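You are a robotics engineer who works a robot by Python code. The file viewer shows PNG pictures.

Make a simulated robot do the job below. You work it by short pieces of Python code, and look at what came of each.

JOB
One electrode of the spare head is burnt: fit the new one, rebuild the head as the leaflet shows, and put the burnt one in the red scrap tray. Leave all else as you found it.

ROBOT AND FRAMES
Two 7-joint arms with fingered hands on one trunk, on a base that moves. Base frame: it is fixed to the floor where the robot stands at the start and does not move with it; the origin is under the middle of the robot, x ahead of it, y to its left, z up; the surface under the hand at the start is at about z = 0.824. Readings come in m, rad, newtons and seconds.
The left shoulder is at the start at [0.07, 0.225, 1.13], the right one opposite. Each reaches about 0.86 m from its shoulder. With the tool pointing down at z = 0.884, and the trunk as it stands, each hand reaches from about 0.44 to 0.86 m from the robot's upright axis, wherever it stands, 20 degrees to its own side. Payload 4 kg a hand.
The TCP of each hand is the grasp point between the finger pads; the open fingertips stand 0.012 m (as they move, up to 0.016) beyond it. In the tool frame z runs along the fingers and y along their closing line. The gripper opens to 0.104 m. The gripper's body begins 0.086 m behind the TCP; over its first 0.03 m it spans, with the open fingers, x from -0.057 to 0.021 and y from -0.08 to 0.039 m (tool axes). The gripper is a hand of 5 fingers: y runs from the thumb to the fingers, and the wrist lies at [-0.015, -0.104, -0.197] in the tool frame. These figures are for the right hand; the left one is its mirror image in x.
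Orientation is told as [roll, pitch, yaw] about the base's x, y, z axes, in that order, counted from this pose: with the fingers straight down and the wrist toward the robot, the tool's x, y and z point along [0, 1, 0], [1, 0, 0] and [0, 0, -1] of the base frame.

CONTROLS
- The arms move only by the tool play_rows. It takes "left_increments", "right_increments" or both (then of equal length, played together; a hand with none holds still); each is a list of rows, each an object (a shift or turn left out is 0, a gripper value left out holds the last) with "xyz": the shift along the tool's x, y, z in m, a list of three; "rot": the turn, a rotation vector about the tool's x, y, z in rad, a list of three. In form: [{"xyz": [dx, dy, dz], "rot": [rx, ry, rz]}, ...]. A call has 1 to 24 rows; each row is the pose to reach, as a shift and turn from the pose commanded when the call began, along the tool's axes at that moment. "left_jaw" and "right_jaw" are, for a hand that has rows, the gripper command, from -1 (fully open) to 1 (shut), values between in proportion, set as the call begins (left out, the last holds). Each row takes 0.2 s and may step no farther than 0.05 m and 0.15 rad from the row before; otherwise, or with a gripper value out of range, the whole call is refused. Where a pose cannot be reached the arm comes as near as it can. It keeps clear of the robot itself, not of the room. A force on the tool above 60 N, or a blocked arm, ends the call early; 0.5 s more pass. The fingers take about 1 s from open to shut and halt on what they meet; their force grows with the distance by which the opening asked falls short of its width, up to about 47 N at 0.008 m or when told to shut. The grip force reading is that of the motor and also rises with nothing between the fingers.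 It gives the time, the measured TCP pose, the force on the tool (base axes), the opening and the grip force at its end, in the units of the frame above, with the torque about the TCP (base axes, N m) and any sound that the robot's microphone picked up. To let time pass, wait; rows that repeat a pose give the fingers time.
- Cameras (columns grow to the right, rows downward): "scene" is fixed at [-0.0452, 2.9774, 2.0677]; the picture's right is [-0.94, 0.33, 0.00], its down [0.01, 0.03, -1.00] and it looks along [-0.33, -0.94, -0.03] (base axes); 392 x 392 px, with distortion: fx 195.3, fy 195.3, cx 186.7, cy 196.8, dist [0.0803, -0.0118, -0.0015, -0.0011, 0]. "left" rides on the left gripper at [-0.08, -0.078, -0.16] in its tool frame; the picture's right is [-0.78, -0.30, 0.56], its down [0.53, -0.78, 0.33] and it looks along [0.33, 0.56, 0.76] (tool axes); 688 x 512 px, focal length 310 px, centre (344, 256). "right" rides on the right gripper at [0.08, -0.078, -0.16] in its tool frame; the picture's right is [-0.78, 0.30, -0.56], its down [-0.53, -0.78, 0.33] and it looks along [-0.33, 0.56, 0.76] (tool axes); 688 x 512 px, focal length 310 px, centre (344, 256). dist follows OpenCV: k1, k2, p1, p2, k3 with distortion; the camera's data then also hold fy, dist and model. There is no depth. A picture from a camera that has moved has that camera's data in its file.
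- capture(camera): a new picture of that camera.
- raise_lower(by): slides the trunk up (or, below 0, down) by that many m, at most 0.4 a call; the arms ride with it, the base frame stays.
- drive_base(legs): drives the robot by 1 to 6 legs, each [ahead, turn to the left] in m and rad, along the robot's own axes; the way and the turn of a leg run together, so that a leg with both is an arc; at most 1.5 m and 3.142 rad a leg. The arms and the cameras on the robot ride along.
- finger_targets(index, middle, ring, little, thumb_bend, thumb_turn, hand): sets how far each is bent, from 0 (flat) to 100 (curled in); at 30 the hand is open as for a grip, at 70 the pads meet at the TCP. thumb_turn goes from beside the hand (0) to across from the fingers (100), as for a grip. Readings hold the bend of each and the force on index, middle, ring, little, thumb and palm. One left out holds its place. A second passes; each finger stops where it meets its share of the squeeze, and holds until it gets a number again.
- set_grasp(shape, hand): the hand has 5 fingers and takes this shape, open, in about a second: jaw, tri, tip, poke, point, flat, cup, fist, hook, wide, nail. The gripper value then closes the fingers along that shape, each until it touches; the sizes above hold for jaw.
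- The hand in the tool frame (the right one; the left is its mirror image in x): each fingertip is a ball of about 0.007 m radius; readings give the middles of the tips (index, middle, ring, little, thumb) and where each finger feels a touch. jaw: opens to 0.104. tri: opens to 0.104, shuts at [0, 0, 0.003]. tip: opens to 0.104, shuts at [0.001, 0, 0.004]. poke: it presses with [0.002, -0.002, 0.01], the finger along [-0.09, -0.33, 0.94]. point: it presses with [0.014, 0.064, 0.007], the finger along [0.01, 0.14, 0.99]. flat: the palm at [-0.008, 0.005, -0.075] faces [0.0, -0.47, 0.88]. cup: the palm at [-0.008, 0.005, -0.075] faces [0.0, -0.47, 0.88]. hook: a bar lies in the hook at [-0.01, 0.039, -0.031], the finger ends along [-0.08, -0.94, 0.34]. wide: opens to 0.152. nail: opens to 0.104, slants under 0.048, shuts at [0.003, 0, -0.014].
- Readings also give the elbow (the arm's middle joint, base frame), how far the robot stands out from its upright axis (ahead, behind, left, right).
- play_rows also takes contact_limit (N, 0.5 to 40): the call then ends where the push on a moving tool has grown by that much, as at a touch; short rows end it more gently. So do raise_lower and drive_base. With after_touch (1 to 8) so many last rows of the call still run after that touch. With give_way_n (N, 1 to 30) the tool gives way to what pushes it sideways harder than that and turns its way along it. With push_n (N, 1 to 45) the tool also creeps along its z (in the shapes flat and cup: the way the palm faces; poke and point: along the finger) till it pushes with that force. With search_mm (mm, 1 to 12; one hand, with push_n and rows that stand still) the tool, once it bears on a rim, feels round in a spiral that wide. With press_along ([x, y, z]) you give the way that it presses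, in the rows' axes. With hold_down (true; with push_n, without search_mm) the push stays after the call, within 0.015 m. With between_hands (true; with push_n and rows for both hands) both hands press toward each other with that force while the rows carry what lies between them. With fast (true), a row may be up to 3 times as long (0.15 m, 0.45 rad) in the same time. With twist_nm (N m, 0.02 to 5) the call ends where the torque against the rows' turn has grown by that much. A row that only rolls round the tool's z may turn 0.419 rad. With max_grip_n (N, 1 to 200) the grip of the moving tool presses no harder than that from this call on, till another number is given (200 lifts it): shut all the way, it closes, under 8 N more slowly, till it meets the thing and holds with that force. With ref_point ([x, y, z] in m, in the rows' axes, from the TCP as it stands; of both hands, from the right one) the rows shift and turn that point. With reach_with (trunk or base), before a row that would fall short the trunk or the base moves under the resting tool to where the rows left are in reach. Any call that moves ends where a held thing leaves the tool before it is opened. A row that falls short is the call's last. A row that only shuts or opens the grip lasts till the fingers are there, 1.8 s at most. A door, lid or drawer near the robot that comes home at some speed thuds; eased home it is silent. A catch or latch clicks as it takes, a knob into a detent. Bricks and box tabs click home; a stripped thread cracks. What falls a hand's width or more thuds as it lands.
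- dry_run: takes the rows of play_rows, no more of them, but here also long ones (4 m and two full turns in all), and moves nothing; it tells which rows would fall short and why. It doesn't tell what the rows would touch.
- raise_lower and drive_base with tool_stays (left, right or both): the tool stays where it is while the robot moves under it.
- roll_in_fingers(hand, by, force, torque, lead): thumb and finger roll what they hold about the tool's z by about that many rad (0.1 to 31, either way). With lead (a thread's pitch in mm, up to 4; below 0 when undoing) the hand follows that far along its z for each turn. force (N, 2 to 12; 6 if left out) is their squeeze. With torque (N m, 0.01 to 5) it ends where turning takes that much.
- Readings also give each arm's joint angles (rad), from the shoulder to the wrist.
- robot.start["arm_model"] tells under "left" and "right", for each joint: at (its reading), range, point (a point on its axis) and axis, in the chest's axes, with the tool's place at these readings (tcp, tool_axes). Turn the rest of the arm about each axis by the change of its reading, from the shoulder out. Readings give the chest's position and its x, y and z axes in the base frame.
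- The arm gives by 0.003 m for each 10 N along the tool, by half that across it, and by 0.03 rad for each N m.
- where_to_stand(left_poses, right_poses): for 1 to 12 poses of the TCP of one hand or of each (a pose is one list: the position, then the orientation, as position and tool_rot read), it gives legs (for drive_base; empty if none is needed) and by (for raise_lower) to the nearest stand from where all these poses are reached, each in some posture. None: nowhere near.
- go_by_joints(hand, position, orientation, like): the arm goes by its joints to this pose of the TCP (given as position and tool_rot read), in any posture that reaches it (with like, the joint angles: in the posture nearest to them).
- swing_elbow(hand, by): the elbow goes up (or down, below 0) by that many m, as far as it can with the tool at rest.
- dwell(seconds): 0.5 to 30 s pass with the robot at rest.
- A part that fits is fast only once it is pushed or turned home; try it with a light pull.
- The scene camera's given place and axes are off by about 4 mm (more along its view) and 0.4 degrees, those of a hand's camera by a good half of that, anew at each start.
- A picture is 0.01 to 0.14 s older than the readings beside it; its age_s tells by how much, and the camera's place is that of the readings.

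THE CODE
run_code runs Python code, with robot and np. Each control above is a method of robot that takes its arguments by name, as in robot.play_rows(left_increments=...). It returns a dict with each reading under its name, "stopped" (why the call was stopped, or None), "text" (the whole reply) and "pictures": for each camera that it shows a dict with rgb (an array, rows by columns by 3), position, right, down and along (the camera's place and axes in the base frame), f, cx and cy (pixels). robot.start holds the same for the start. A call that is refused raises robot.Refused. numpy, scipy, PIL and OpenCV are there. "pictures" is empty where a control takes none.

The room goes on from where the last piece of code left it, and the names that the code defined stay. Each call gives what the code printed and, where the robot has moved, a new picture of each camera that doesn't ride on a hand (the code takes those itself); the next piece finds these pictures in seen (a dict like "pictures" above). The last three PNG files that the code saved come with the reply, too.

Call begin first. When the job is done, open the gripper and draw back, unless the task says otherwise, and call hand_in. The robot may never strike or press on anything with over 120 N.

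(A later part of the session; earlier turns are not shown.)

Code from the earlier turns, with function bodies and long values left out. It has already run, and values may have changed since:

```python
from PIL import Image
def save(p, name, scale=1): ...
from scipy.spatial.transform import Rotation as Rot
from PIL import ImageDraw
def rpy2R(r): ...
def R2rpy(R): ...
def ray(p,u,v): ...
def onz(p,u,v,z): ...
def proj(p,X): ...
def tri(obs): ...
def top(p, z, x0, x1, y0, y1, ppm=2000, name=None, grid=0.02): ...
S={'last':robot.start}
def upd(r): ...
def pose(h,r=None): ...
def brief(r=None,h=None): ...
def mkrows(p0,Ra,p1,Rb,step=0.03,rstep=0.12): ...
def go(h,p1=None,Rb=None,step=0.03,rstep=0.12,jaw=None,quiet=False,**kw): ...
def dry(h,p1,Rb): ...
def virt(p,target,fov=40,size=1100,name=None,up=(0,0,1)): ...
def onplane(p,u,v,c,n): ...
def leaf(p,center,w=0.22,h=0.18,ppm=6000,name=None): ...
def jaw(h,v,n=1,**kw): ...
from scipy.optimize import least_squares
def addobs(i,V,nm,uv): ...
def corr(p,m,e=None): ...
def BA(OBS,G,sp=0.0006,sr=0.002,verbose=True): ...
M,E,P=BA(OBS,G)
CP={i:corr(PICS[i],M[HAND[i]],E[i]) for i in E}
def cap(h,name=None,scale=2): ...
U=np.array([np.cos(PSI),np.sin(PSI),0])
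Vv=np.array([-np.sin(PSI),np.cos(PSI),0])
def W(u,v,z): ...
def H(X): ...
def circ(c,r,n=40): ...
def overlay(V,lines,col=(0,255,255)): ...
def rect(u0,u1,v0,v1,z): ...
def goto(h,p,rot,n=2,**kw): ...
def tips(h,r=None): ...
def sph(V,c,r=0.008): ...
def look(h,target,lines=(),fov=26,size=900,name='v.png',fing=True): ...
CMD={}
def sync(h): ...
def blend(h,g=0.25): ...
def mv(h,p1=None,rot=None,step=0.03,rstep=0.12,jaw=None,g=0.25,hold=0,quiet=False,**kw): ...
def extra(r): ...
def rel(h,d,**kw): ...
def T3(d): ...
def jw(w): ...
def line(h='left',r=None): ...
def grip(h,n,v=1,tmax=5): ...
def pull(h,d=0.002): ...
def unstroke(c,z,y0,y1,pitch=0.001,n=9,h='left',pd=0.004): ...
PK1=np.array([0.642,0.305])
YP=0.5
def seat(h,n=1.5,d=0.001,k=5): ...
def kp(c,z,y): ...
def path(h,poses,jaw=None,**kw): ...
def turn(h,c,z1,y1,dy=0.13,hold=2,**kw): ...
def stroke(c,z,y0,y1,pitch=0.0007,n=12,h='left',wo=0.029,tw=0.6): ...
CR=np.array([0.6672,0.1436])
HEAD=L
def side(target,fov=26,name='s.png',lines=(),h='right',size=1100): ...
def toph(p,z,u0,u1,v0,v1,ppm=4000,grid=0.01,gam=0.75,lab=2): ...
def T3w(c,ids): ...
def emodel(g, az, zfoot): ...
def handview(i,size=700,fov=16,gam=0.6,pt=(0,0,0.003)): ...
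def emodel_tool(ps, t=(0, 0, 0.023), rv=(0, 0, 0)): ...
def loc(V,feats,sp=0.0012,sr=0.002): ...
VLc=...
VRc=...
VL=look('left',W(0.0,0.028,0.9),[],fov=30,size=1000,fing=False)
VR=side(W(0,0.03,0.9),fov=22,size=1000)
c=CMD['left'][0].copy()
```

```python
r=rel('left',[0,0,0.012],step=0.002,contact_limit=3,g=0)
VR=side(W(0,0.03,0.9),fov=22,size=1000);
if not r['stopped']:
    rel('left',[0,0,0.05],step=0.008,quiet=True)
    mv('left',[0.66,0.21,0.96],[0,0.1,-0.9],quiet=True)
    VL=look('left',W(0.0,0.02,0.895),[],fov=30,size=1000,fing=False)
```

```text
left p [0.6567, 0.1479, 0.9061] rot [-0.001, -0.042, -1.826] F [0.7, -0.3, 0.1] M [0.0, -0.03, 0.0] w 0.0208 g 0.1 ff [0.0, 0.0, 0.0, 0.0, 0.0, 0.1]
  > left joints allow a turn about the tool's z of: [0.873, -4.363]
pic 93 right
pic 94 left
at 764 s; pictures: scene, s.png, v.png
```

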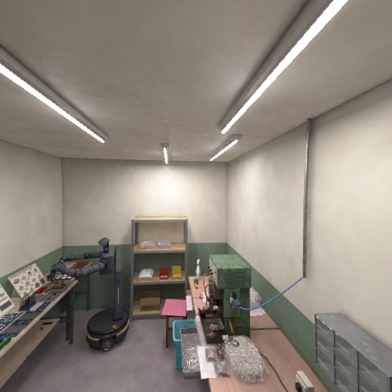

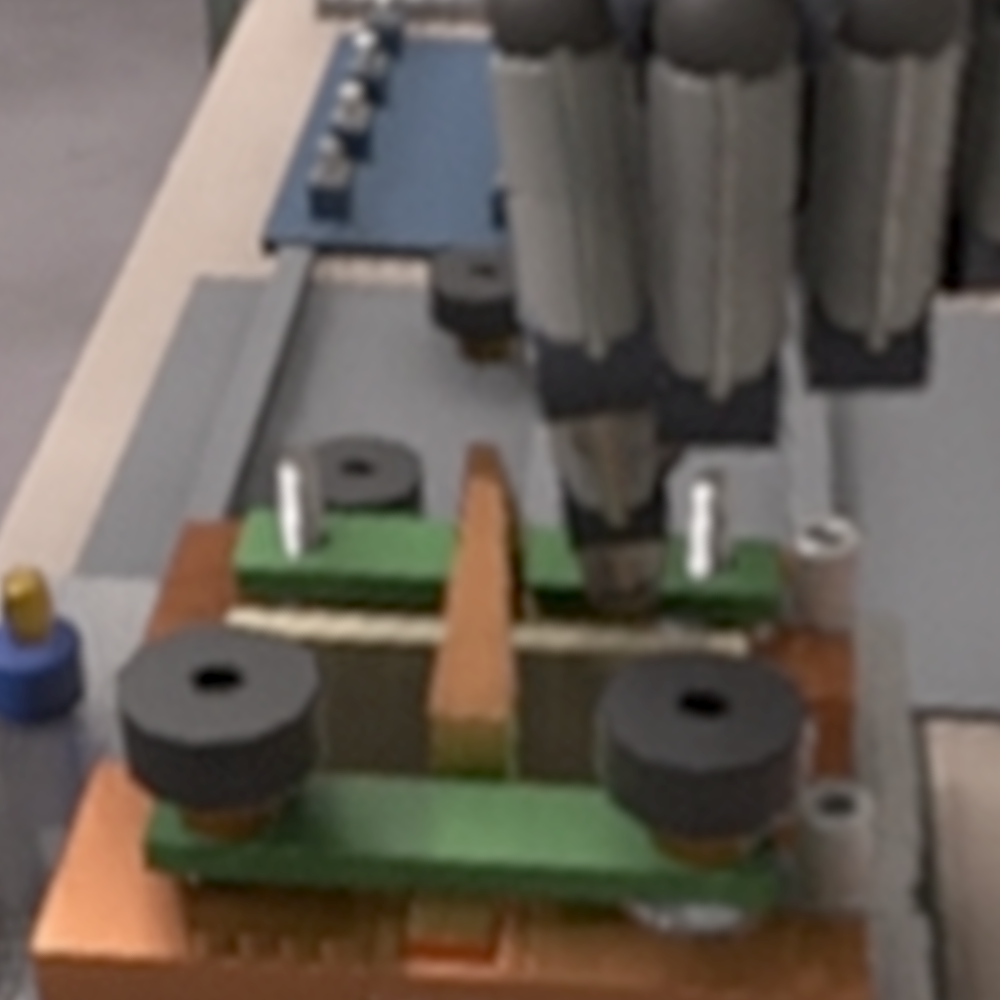

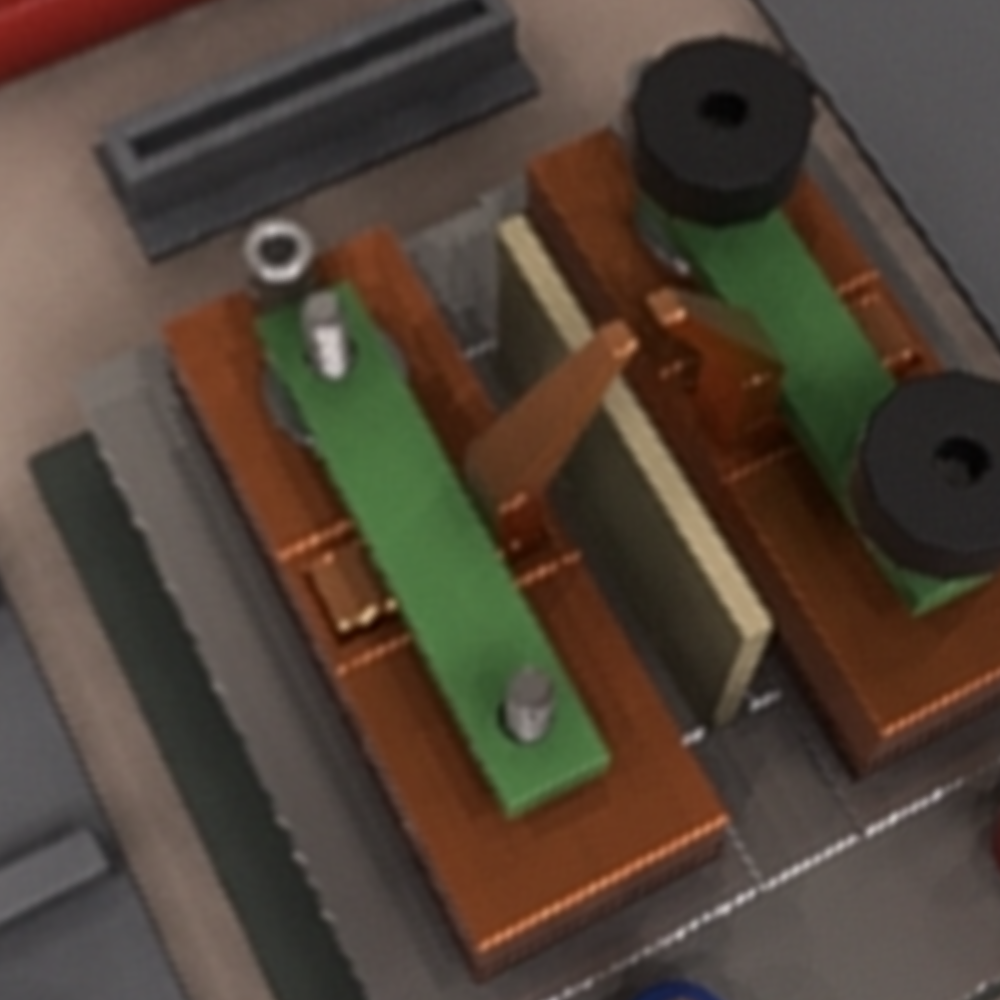

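```python
mv('left',[0.63,0.25,0.98],[0,0,YP],quiet=True)
upd(robot.set_grasp(shape='tri',hand='left'))
K2=np.array([0.6283,0.2552])
mv('left',kp(K2,0.90,YP),jaw=jw(0.031),max_grip_n=12,quiet=True)
mv('left',kp(K2,0.868,YP),step=0.008,hold=2)
V=look('left',[*K2,0.845],[circ([*K2,0.8453],0.012),circ([*PK1,0.8453],0.012)],fov=36,size=1100);VK=V
```

```text
left p [0.6263, 0.2554, 0.867] rot [0.003, -0.004, 0.5] F [0.2, 0.2, 0.0] M [0.0, 0.02, 0.0] w 0.0305 g 0.1 ff [0.0, 0.0, 0.0, 0.1, 0.0, 0.0]
  > left joints allow a turn about the tool's z of: [4.014, -2.094]
pic 95 left
at 770 s; pictures: scene, v.png
```

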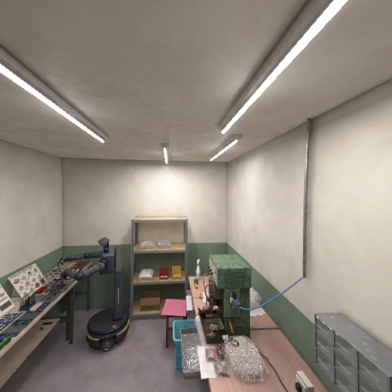

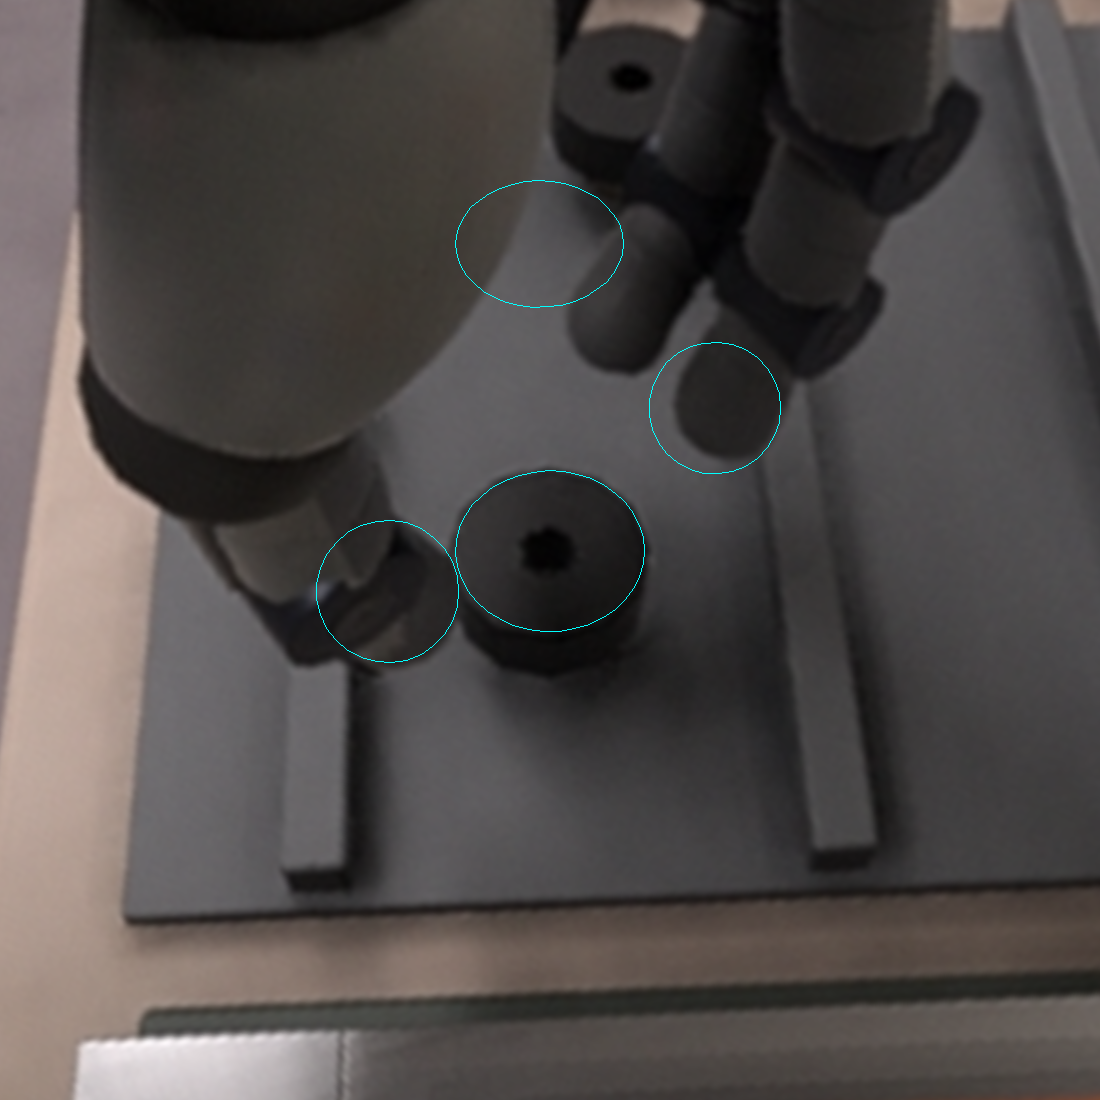

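```python
print('now',onz(VK,629,76,0.8453),H(onz(VK,629,76,0.8453)),H([*PK1,0.845]))
ids=[27,36,37,38,39,40,48,53,55,58,86,95]
ims=[]
for i in ids:
    a=Image.fromarray(toph(CP[i],0.8453,-0.07,0.02,0.11,0.25,ppm=3200));ImageDraw.Draw(a).text((40,20),str(i),fill=(255,0,0));ims.append(np.array(a))
Image.fromarray(np.vstack([np.hstack(ims[k:k+4]) for k in (0,4,8)])).save('t.png')
```

```text
now [0.66500564 0.33341714 0.8453    ] [-0.02017643  0.21374929  0.8453    ] [-0.03523675  0.18043292  0.845     ]
at 770 s; pictures: t.png
```

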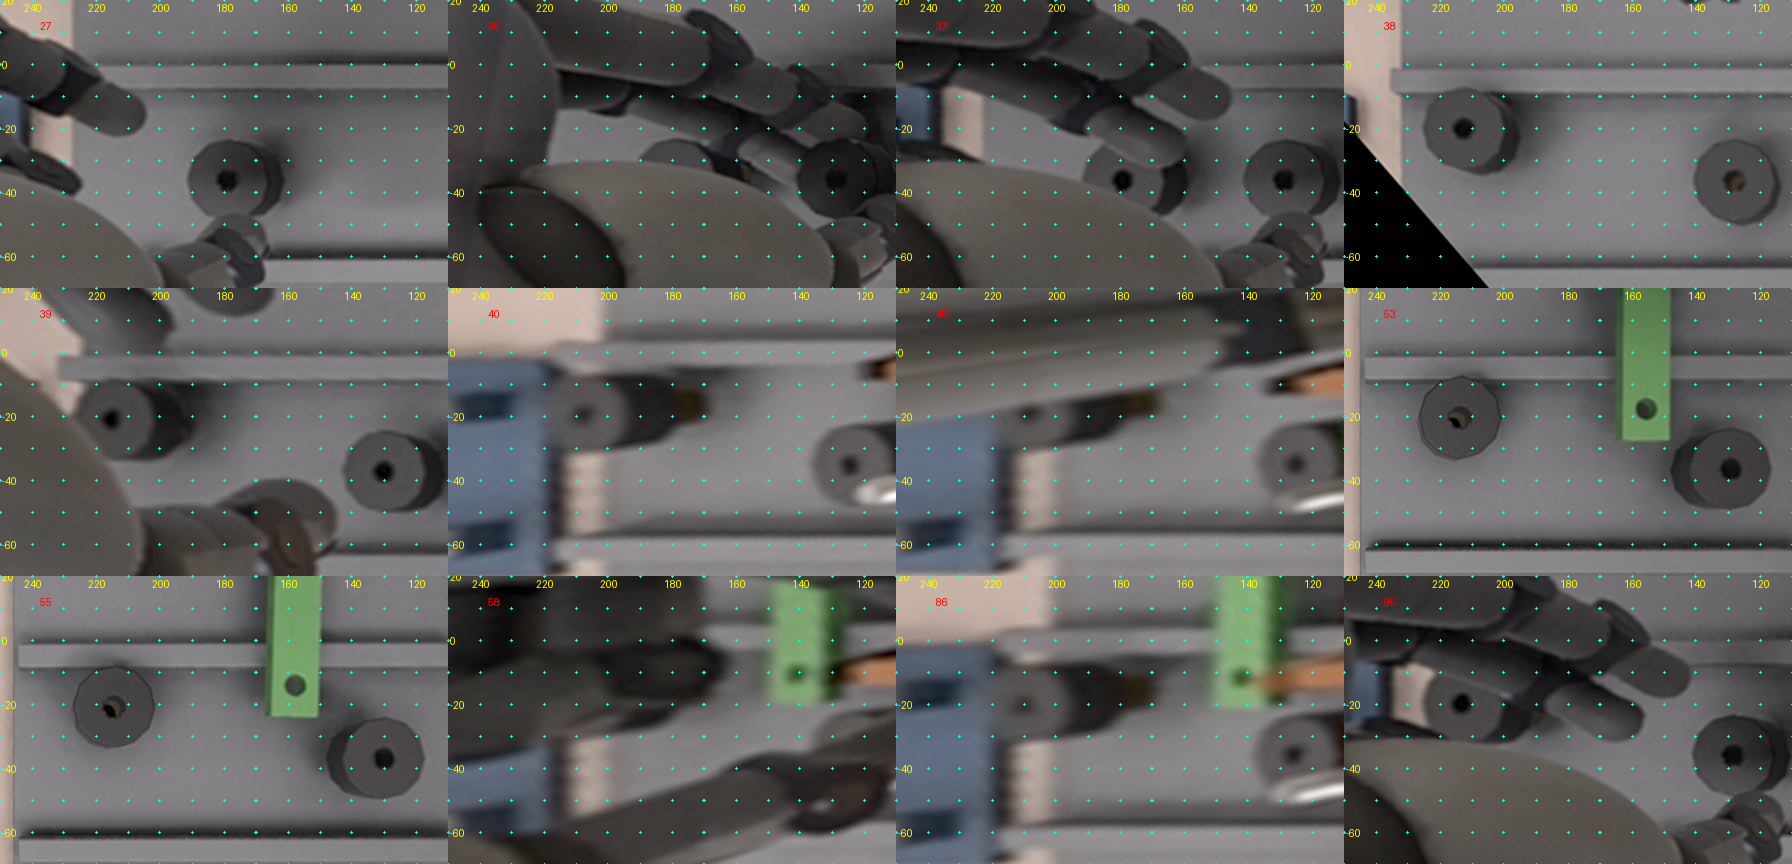

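```python
K2=onz(VK,548,549,0.8453)[:2];print(K2)
r=mv('left',kp(K2,0.8438,YP),step=0.004,contact_limit=2.5)
mv('left',jaw=jw(0.024),hold=3,g=0,quiet=True,max_grip_n=4);line()
for k in range(3):
    r=mv('left',jaw=1,hold=4,max_grip_n=12,g=0,quiet=True)
    if r['left_finger forces'][4]>8: break
line();print(r['left_finger forces'],r['left_fingertips'],r.get('left_touch'))
rel('left',[0,0,0.03],step=0.005,contact_limit=4,hold=1,quiet=True)
rel('left',[0,0,0.08],step=0.02,quiet=True)
YK=-0.5
mv('left',kp(CR,0.955,YK),[0,0,YK],step=0.02,rstep=0.1,quiet=True)
r=mv('left',kp(CR,0.933,YK),step=0.004,contact_limit=2)
VL=look('left',W(0.02,0.028,0.91),HEAD,fov=30,size=1200,fing=False)
VR=side(W(0.01,0.03,0.91),fov=22,size=1200,lines=[]);
```

```text
[0.62804632 0.2552397 ]
left p [0.6282, 0.2539, 0.845] rot [0.003, -0.006, 0.5] F [0.3, -0.3, -0.9] M [0.0, -0.02, -0.02] w 0.0305 g 0.1 ff [0.0, 0.0, 0.1, 0.0, 0.0, 0.0]
  > left joints allow a turn about the tool's z of: [4.014, -1.745]
p [0.6284, 0.2539, 0.8448] yaw 0.5 F [0.4, -0.5, 0.4] M [-0.01, 0.02, 0.0] w 0.0248 g 0.1 0.1 0.0  []
p [0.6284, 0.2539, 0.8449] yaw 0.5 F [-0.2, -0.5, -0.2] M [0.01, -0.01, 0.02] w 0.0179 g 8.2 3.3 7.7  []
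[3.3, 4.7, 0.0, 0.0, 7.7, 0.1] [[-0.0078, 0.0162, 0.0041], [0.0088, 0.0166, 0.0039], [0.0257, -0.0043, -0.0654], [0.0368, -0.006, -0.0711], [-0.0002, -0.0159, 0.0034]] [[-0.0061, 0.0112, 0.0043], [0.0066, 0.0124, 0.004], None, None, [0.001, -0.011, 0.0032]]
left p [0.6656, 0.1447, 0.9332] rot [-0.001, 0.003, -0.499] F [0.1, -0.3, 0.7] M [0.01, -0.03, 0.0] w 0.0179 g 8.5 ff [3.0, 4.7, 0.0, 0.0, 7.4, 0.0]
  > left joints allow a turn about the tool's z of: [1.92, -2.967]
pic 96 left
pic 97 right
at 784 s; pictures: scene, v.png, s.png
```

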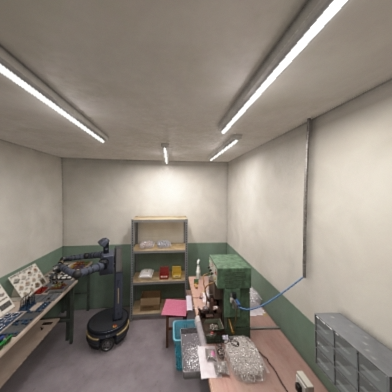

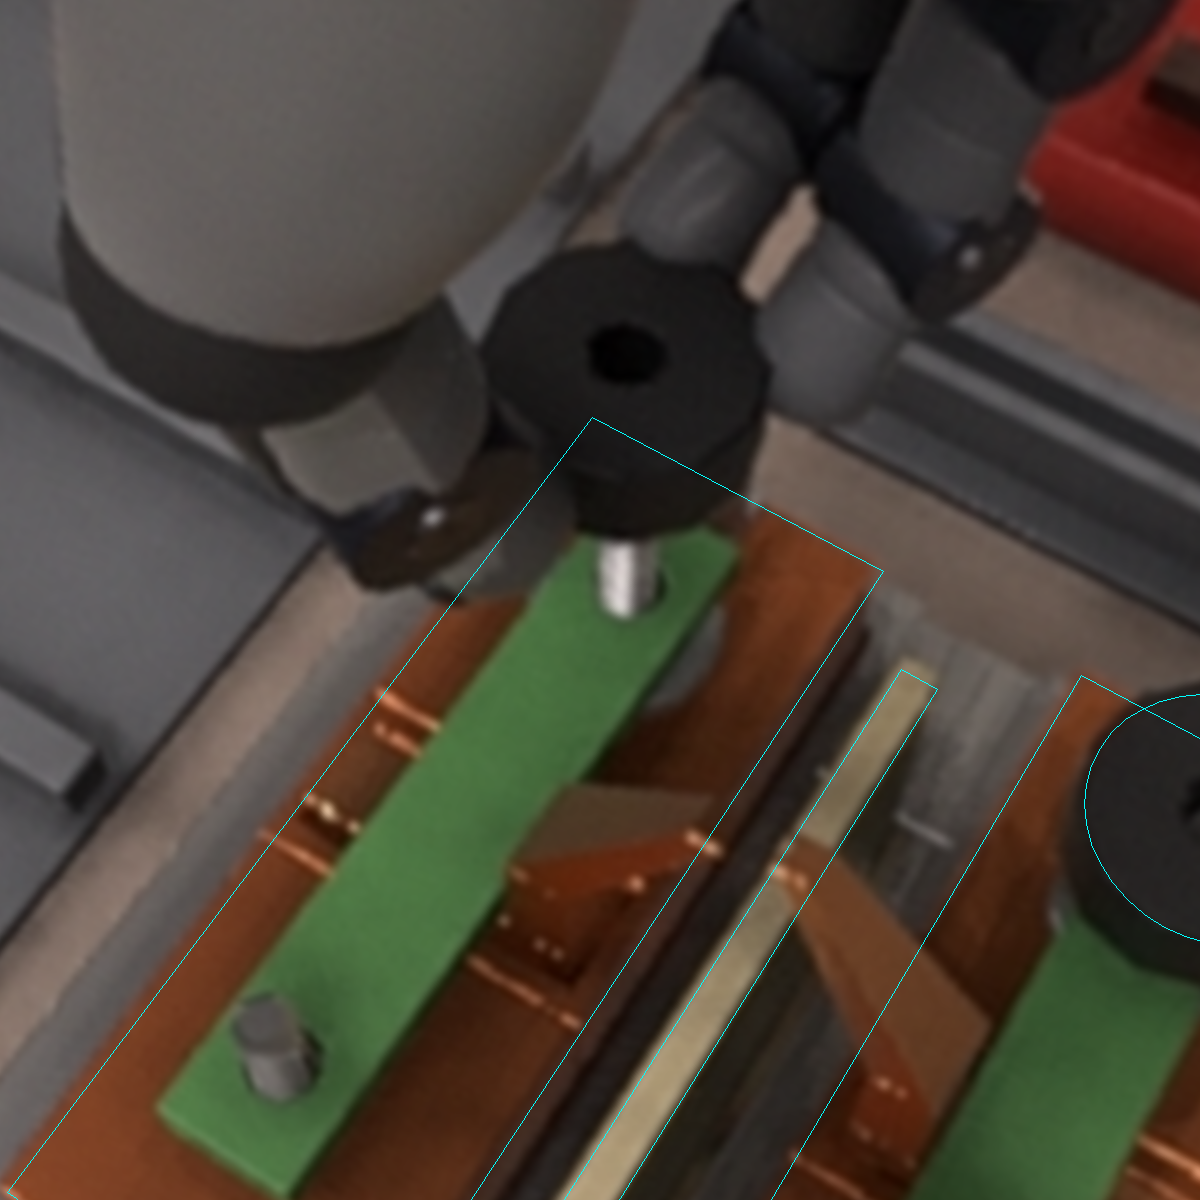

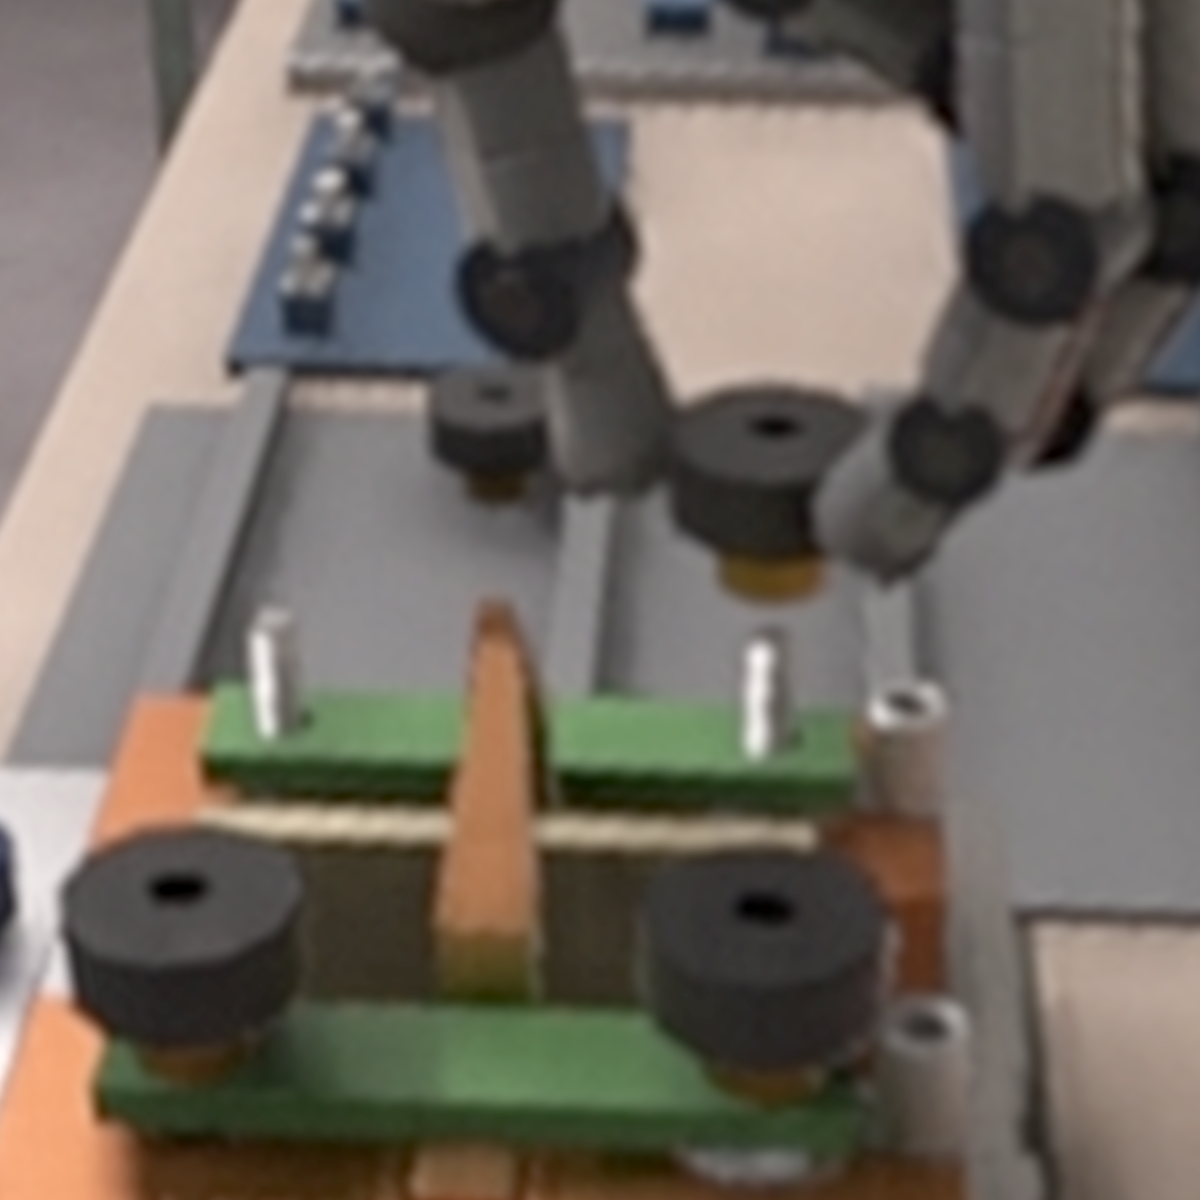

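```python
c=CMD['left'][0].copy()
r=mv('left',[c[0],c[1],0.908],step=0.0015,contact_limit=2.5,g=0)
seat('left',2.0,k=3)
VR=side(W(0.01,0.03,0.905),fov=20,size=1000,lines=[]);
```

```text
left p [0.6654, 0.1436, 0.9141] rot [-0.001, 0.002, -0.499] F [0.7, -0.6, 0.9] M [0.01, 0.0, -0.02] w 0.0174 g 10.3 ff [4.5, 5.7, 0.1, 0.1, 8.0, 0.0]
STOPPED: stopped in row 16 (left hand): the force on the tool changed by as much as was asked; the commanded pose now lies on the row's line, as far along as the tool got
  > left joints allow a turn about the tool's z of: [2.094, -2.967]
  > stopped in row 16 (left hand): the force on the tool changed by as much as was asked; the commanded pose now lies on the row's line, as far along as the tool got
p [0.6653, 0.1435, 0.9139] yaw -0.499 F [1.3, -0.2, 1.6] M [0.02, -0.05, 0.02] w 0.0172 g 11.7 5.1 8.4  []
p [0.6651, 0.1435, 0.9136] yaw -0.499 F [1.7, -0.2, 2.8] M [-0.01, -0.02, -0.01] w 0.0179 g 12.3 5.4 9.7  []
pic 98 right
at 790 s; pictures: scene, s.png
```

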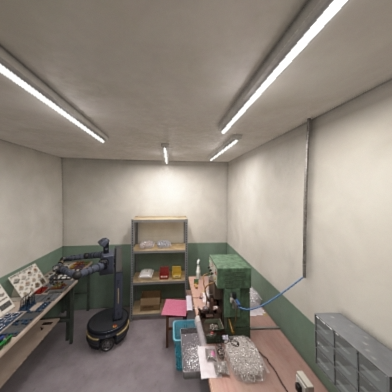

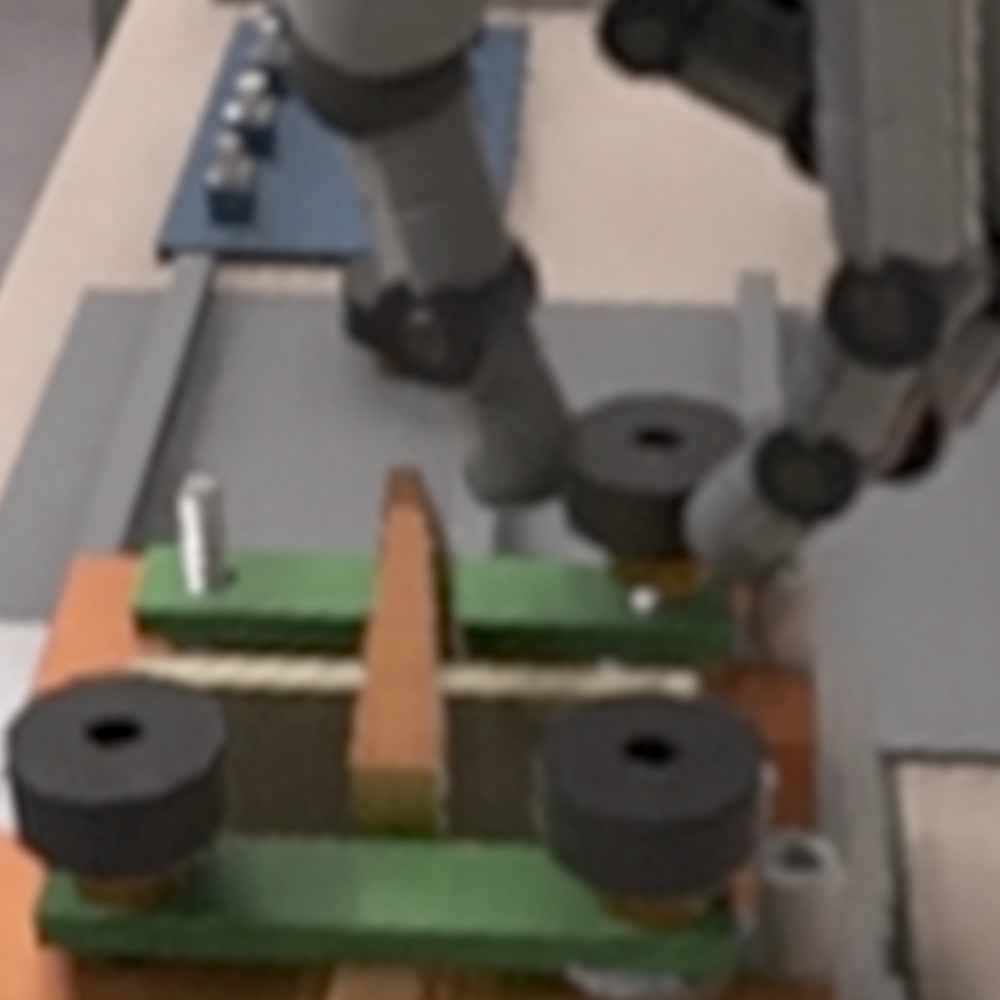

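```python
z=CMD['left'][0][2];print(z)
r=turn('left',CR,z-0.0002,-1.6,dy=0.1,twist_nm=0.3);line();TR=1.1
zR=0.9132
for k in range(2):
    zR,ok=stroke(CR,zR,-0.15,-1.6,tw=0.3);TR+=1.45
    if not ok:break
f,zz=pull('left',0.004);print('pull',f,zz)
rel('left',[0,0,-0.004],g=0,quiet=True);line()
```

```text
0.9121
p [0.6661, 0.1453, 0.9136] yaw -1.608 F [-1.9, 1.7, 2.0] M [0.03, 0.0, 0.02] w 0.0182 g 12.4 4.9 11.7  []
p [0.6662, 0.1452, 0.913] yaw -1.603 F [0.9, 1.4, 0.4] M [0.04, 0.01, 0.07] w 0.02 g 8.5 3.2 7.6  []
p [0.6672, 0.1461, 0.9125] yaw -1.606 F [1.0, 2.9, -0.1] M [0.02, 0.02, 0.01] w 0.0202 g 11.7 3.3 10.1  []
pull -4.8 0.9132
p [0.6677, 0.1451, 0.9127] yaw -1.602 F [-0.4, 3.0, 0.1] M [0.05, 0.0, 0.02] w 0.0203 g 12.1 3.3 9.4  []
at 818 s; pictures: scene
```

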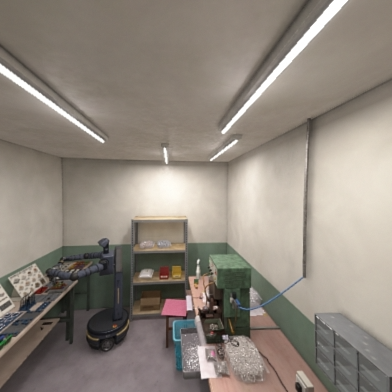

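```python
print(TR, zR, CMD['left'][0], R2rpy(CMD['left'][1]))
CR=np.array([0.667,0.144])
for k in range(12):
    zR,ok=stroke(CR,zR,-0.15,-1.6,tw=0.3);TR+=1.45
    if not ok or S['last']['left_moment'][2]>0.11:break
print(TR,zR)
VR=side(W(0.01,0.03,0.905),fov=20,size=1000,lines=[]);
```

```text
4.0 0.9128769154655234 [0.66723504 0.14479949 0.91287692] [ 0.   0.  -1.6]
p [0.6683, 0.146, 0.913] yaw -1.601 F [1.0, 0.0, 0.2] M [0.0, -0.02, 0.03] w 0.0157 g 8.4 4.6 8.1  []
p [0.6663, 0.1458, 0.9117] yaw -1.599 F [0.8, -2.1, -0.2] M [0.0, 0.01, 0.04] w 0.0175 g 11.6 5.4 11.1  []
p [0.6676, 0.1456, 0.9124] yaw -1.604 F [2.9, 1.1, -0.2] M [0.05, -0.01, 0.03] w 0.0197 g 11.3 4.4 10.8  []
p [0.6681, 0.1453, 0.9119] yaw -1.6 F [2.6, 0.8, 0.3] M [0.0, 0.01, 0.01] w 0.0204 g 12.3 4.3 10.2  []
p [0.6677, 0.1457, 0.9113] yaw -1.605 F [1.1, 0.8, 0.0] M [0.01, -0.02, 0.03] w 0.0193 g 12.2 5.3 10.4  []
p [0.6674, 0.1445, 0.9112] yaw -1.601 F [2.2, -1.5, 0.5] M [0.02, -0.01, 0.05] w 0.0187 g 8.3 2.1 6.1  []
p [0.6673, 0.1455, 0.9114] yaw -1.605 F [-3.3, 1.0, -0.4] M [0.02, 0.0, -0.01] w 0.0185 g 12.6 4.9 10.5  []
p [0.6665, 0.1443, 0.9116] yaw -1.598 F [-0.4, 1.2, 1.0] M [0.0, 0.0, 0.04] w 0.0192 g 12.0 4.6 9.5  []
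p [0.6674, 0.1447, 0.9119] yaw -1.605 F [2.8, 0.5, -0.8] M [0.01, -0.05, 0.06] w 0.0186 g 12.0 5.8 10.9  []
p [0.6675, 0.1437, 0.9103] yaw -1.604 F [1.9, -0.3, -0.6] M [0.01, -0.03, -0.01] w 0.0181 g 12.4 5.5 10.7  []
p [0.6677, 0.1451, 0.9103] yaw -1.604 F [1.0, -1.7, 0.2] M [0.02, 0.06, 0.03] w 0.0196 g 12.1 4.9 9.5  []
p [0.6659, 0.145, 0.9105] yaw -1.604 F [-1.5, 2.0, 0.5] M [0.01, 0.01, 0.04] w 0.0184 g 12.0 2.6 9.3  []
21.399999999999995 0.9109384082586638
pic 99 right
at 942 s; pictures: scene, s.png
```

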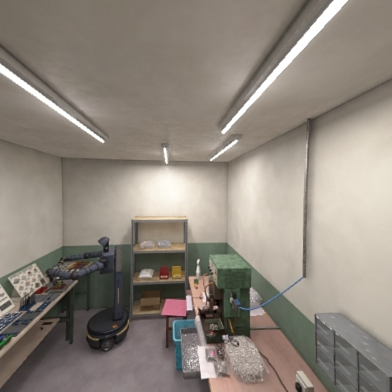

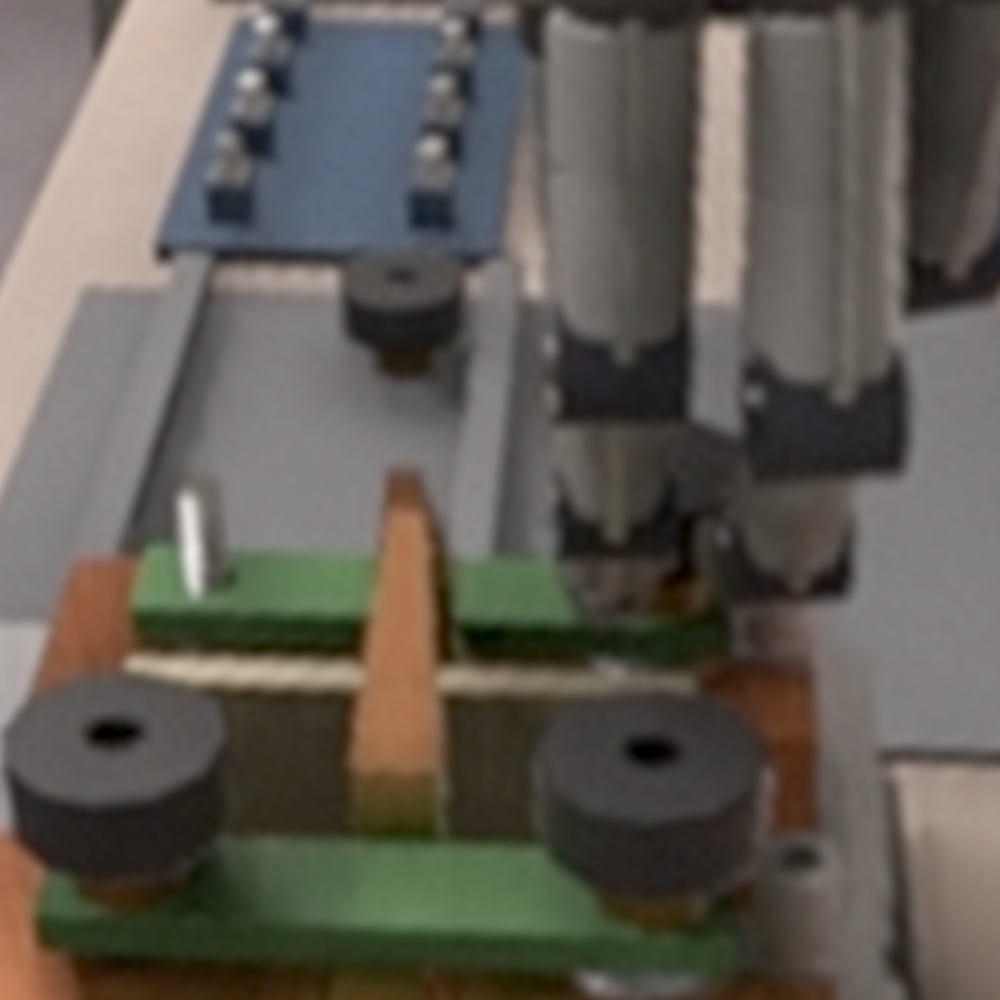

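```python
mv('left',jaw=jw(0.029),hold=3,g=0,quiet=True);line()
rel('left',[0,0,0.05],step=0.008,quiet=True)
K1=np.array([0.665,0.3334]);Y1=1.25
mv('left',kp(K1,0.96,Y1),[0,0,Y1],jaw=jw(0.031),rstep=0.12,quiet=True)
mv('left',kp(K1,0.89,Y1),step=0.02,quiet=True)
mv('left',kp(K1,0.868,Y1),step=0.008,hold=2)
VK=look('left',[*K1,0.845],[circ([*K1,0.8453],0.012)],fov=36,size=1100)
```

```text
p [0.6662, 0.1446, 0.9104] yaw -1.604 F [-0.2, 0.2, -0.8] M [-0.02, 0.0, 0.0] w 0.0303 g 0.0 0.0 0.0  []
left p [0.6642, 0.3312, 0.8677] rot [-0.002, 0.001, 1.245] F [-0.3, 0.4, -0.2] M [0.04, 0.03, -0.01] w 0.0327 g 0.1 ff [0.1, 0.1, 0.0, 0.0, 0.0, 0.0]
  > left joints allow a turn about the tool's z of: [3.491, -1.571]
pic 100 left
at 953 s; pictures: scene, v.png
```

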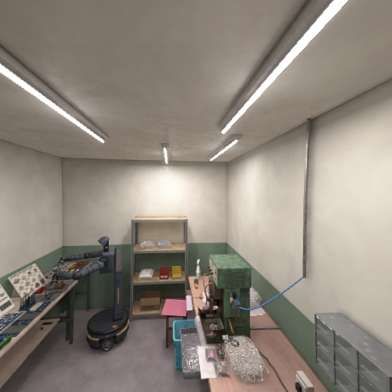

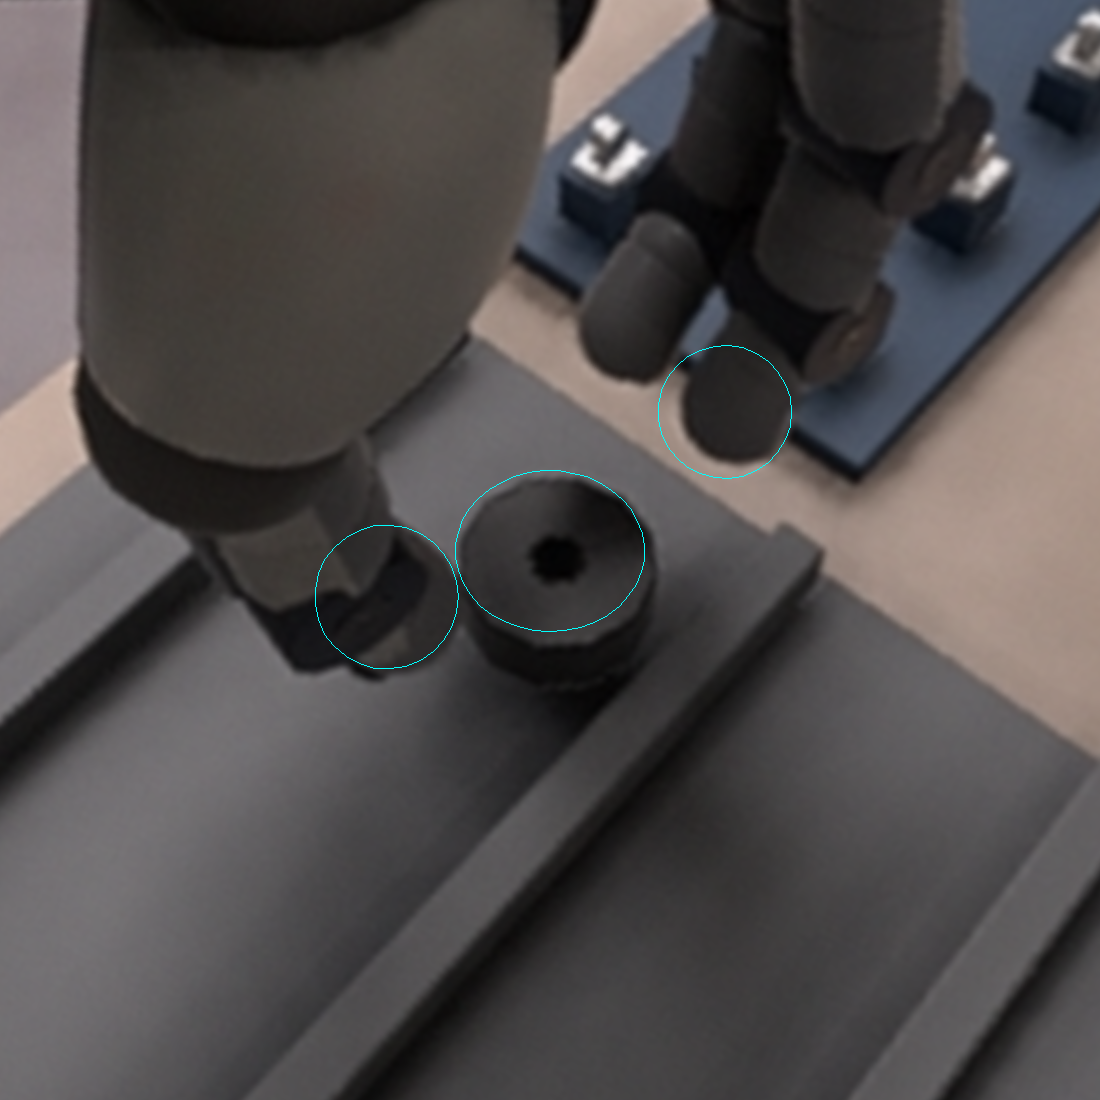

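```python
K1=onz(VK,557,558,0.8453)[:2];print(K1)
r=mv('left',kp(K1,0.8443,Y1),step=0.004,contact_limit=2.5)
mv('left',jaw=jw(0.024),hold=3,g=0,quiet=True,max_grip_n=4);line()
for k in range(3):
    r=mv('left',jaw=1,hold=4,max_grip_n=12,g=0,quiet=True)
    if r['left_finger forces'][4]>8: break
line();print(r['left_finger forces'],r['left_fingertips'],r.get('left_touch'))
assert r['left_finger forces'][4]>4
rel('left',[0,0,0.03],step=0.005,contact_limit=4,hold=1,quiet=True)
rel('left',[0,0,0.085],step=0.02,quiet=True)
CF=np.array([0.6098,0.159]);YK=1.0
mv('left',kp(CF,0.958,YK),[0,0,YK],step=0.02,rstep=0.1,quiet=True)
r=mv('left',kp(CF,0.933,YK),step=0.004,contact_limit=2)
VL=look('left',W(-0.02,0.028,0.91),HEAD,fov=30,size=1200,fing=False)
VR=side(W(-0.01,0.03,0.91),fov=22,size=1200,lines=[]);
```

```text
[0.66639683 0.33254975]
left p [0.6647, 0.3324, 0.8454] rot [0.0, 0.001, 1.245] F [-0.1, 0.3, 0.3] M [0.02, 0.04, -0.02] w 0.0327 g 0.2 ff [0.0, 0.0, 0.1, 0.0, 0.0, 0.1]
  > left joints allow a turn about the tool's z of: [3.491, -1.571]
p [0.6648, 0.332, 0.8451] yaw 1.245 F [-0.7, 0.0, -0.3] M [0.01, 0.0, 0.01] w 0.0276 g 0.0 0.0 0.0  []
p [0.6648, 0.3319, 0.8451] yaw 1.245 F [-0.7, -0.5, 0.6] M [0.0, -0.02, -0.04] w 0.0185 g 8.5 3.4 7.3  []
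[3.4, 4.1, 0.1, 0.0, 7.3, 0.1] [[-0.0076, 0.0124, 0.003], [0.009, 0.0151, 0.0039], [0.0244, -0.0036, -0.0666], [0.0363, -0.0046, -0.0712], [0.0002, -0.0186, 0.0027]] [[-0.0056, 0.0084, 0.0033], [0.0082, 0.0104, 0.0037], None, None, [0.0007, -0.0135, 0.0032]]
left p [0.6099, 0.1585, 0.9329] rot [-0.001, 0.001, 1.003] F [0.4, -0.2, 0.5] M [0.0, 0.02, 0.01] w 0.0168 g 8.6 ff [2.3, 5.3, 0.1, 0.1, 8.0, 0.0]
  > left joints allow a turn about the tool's z of: [4.712, -1.396]
pic 101 left
pic 102 right
at 968 s; pictures: scene, v.png, s.png
```

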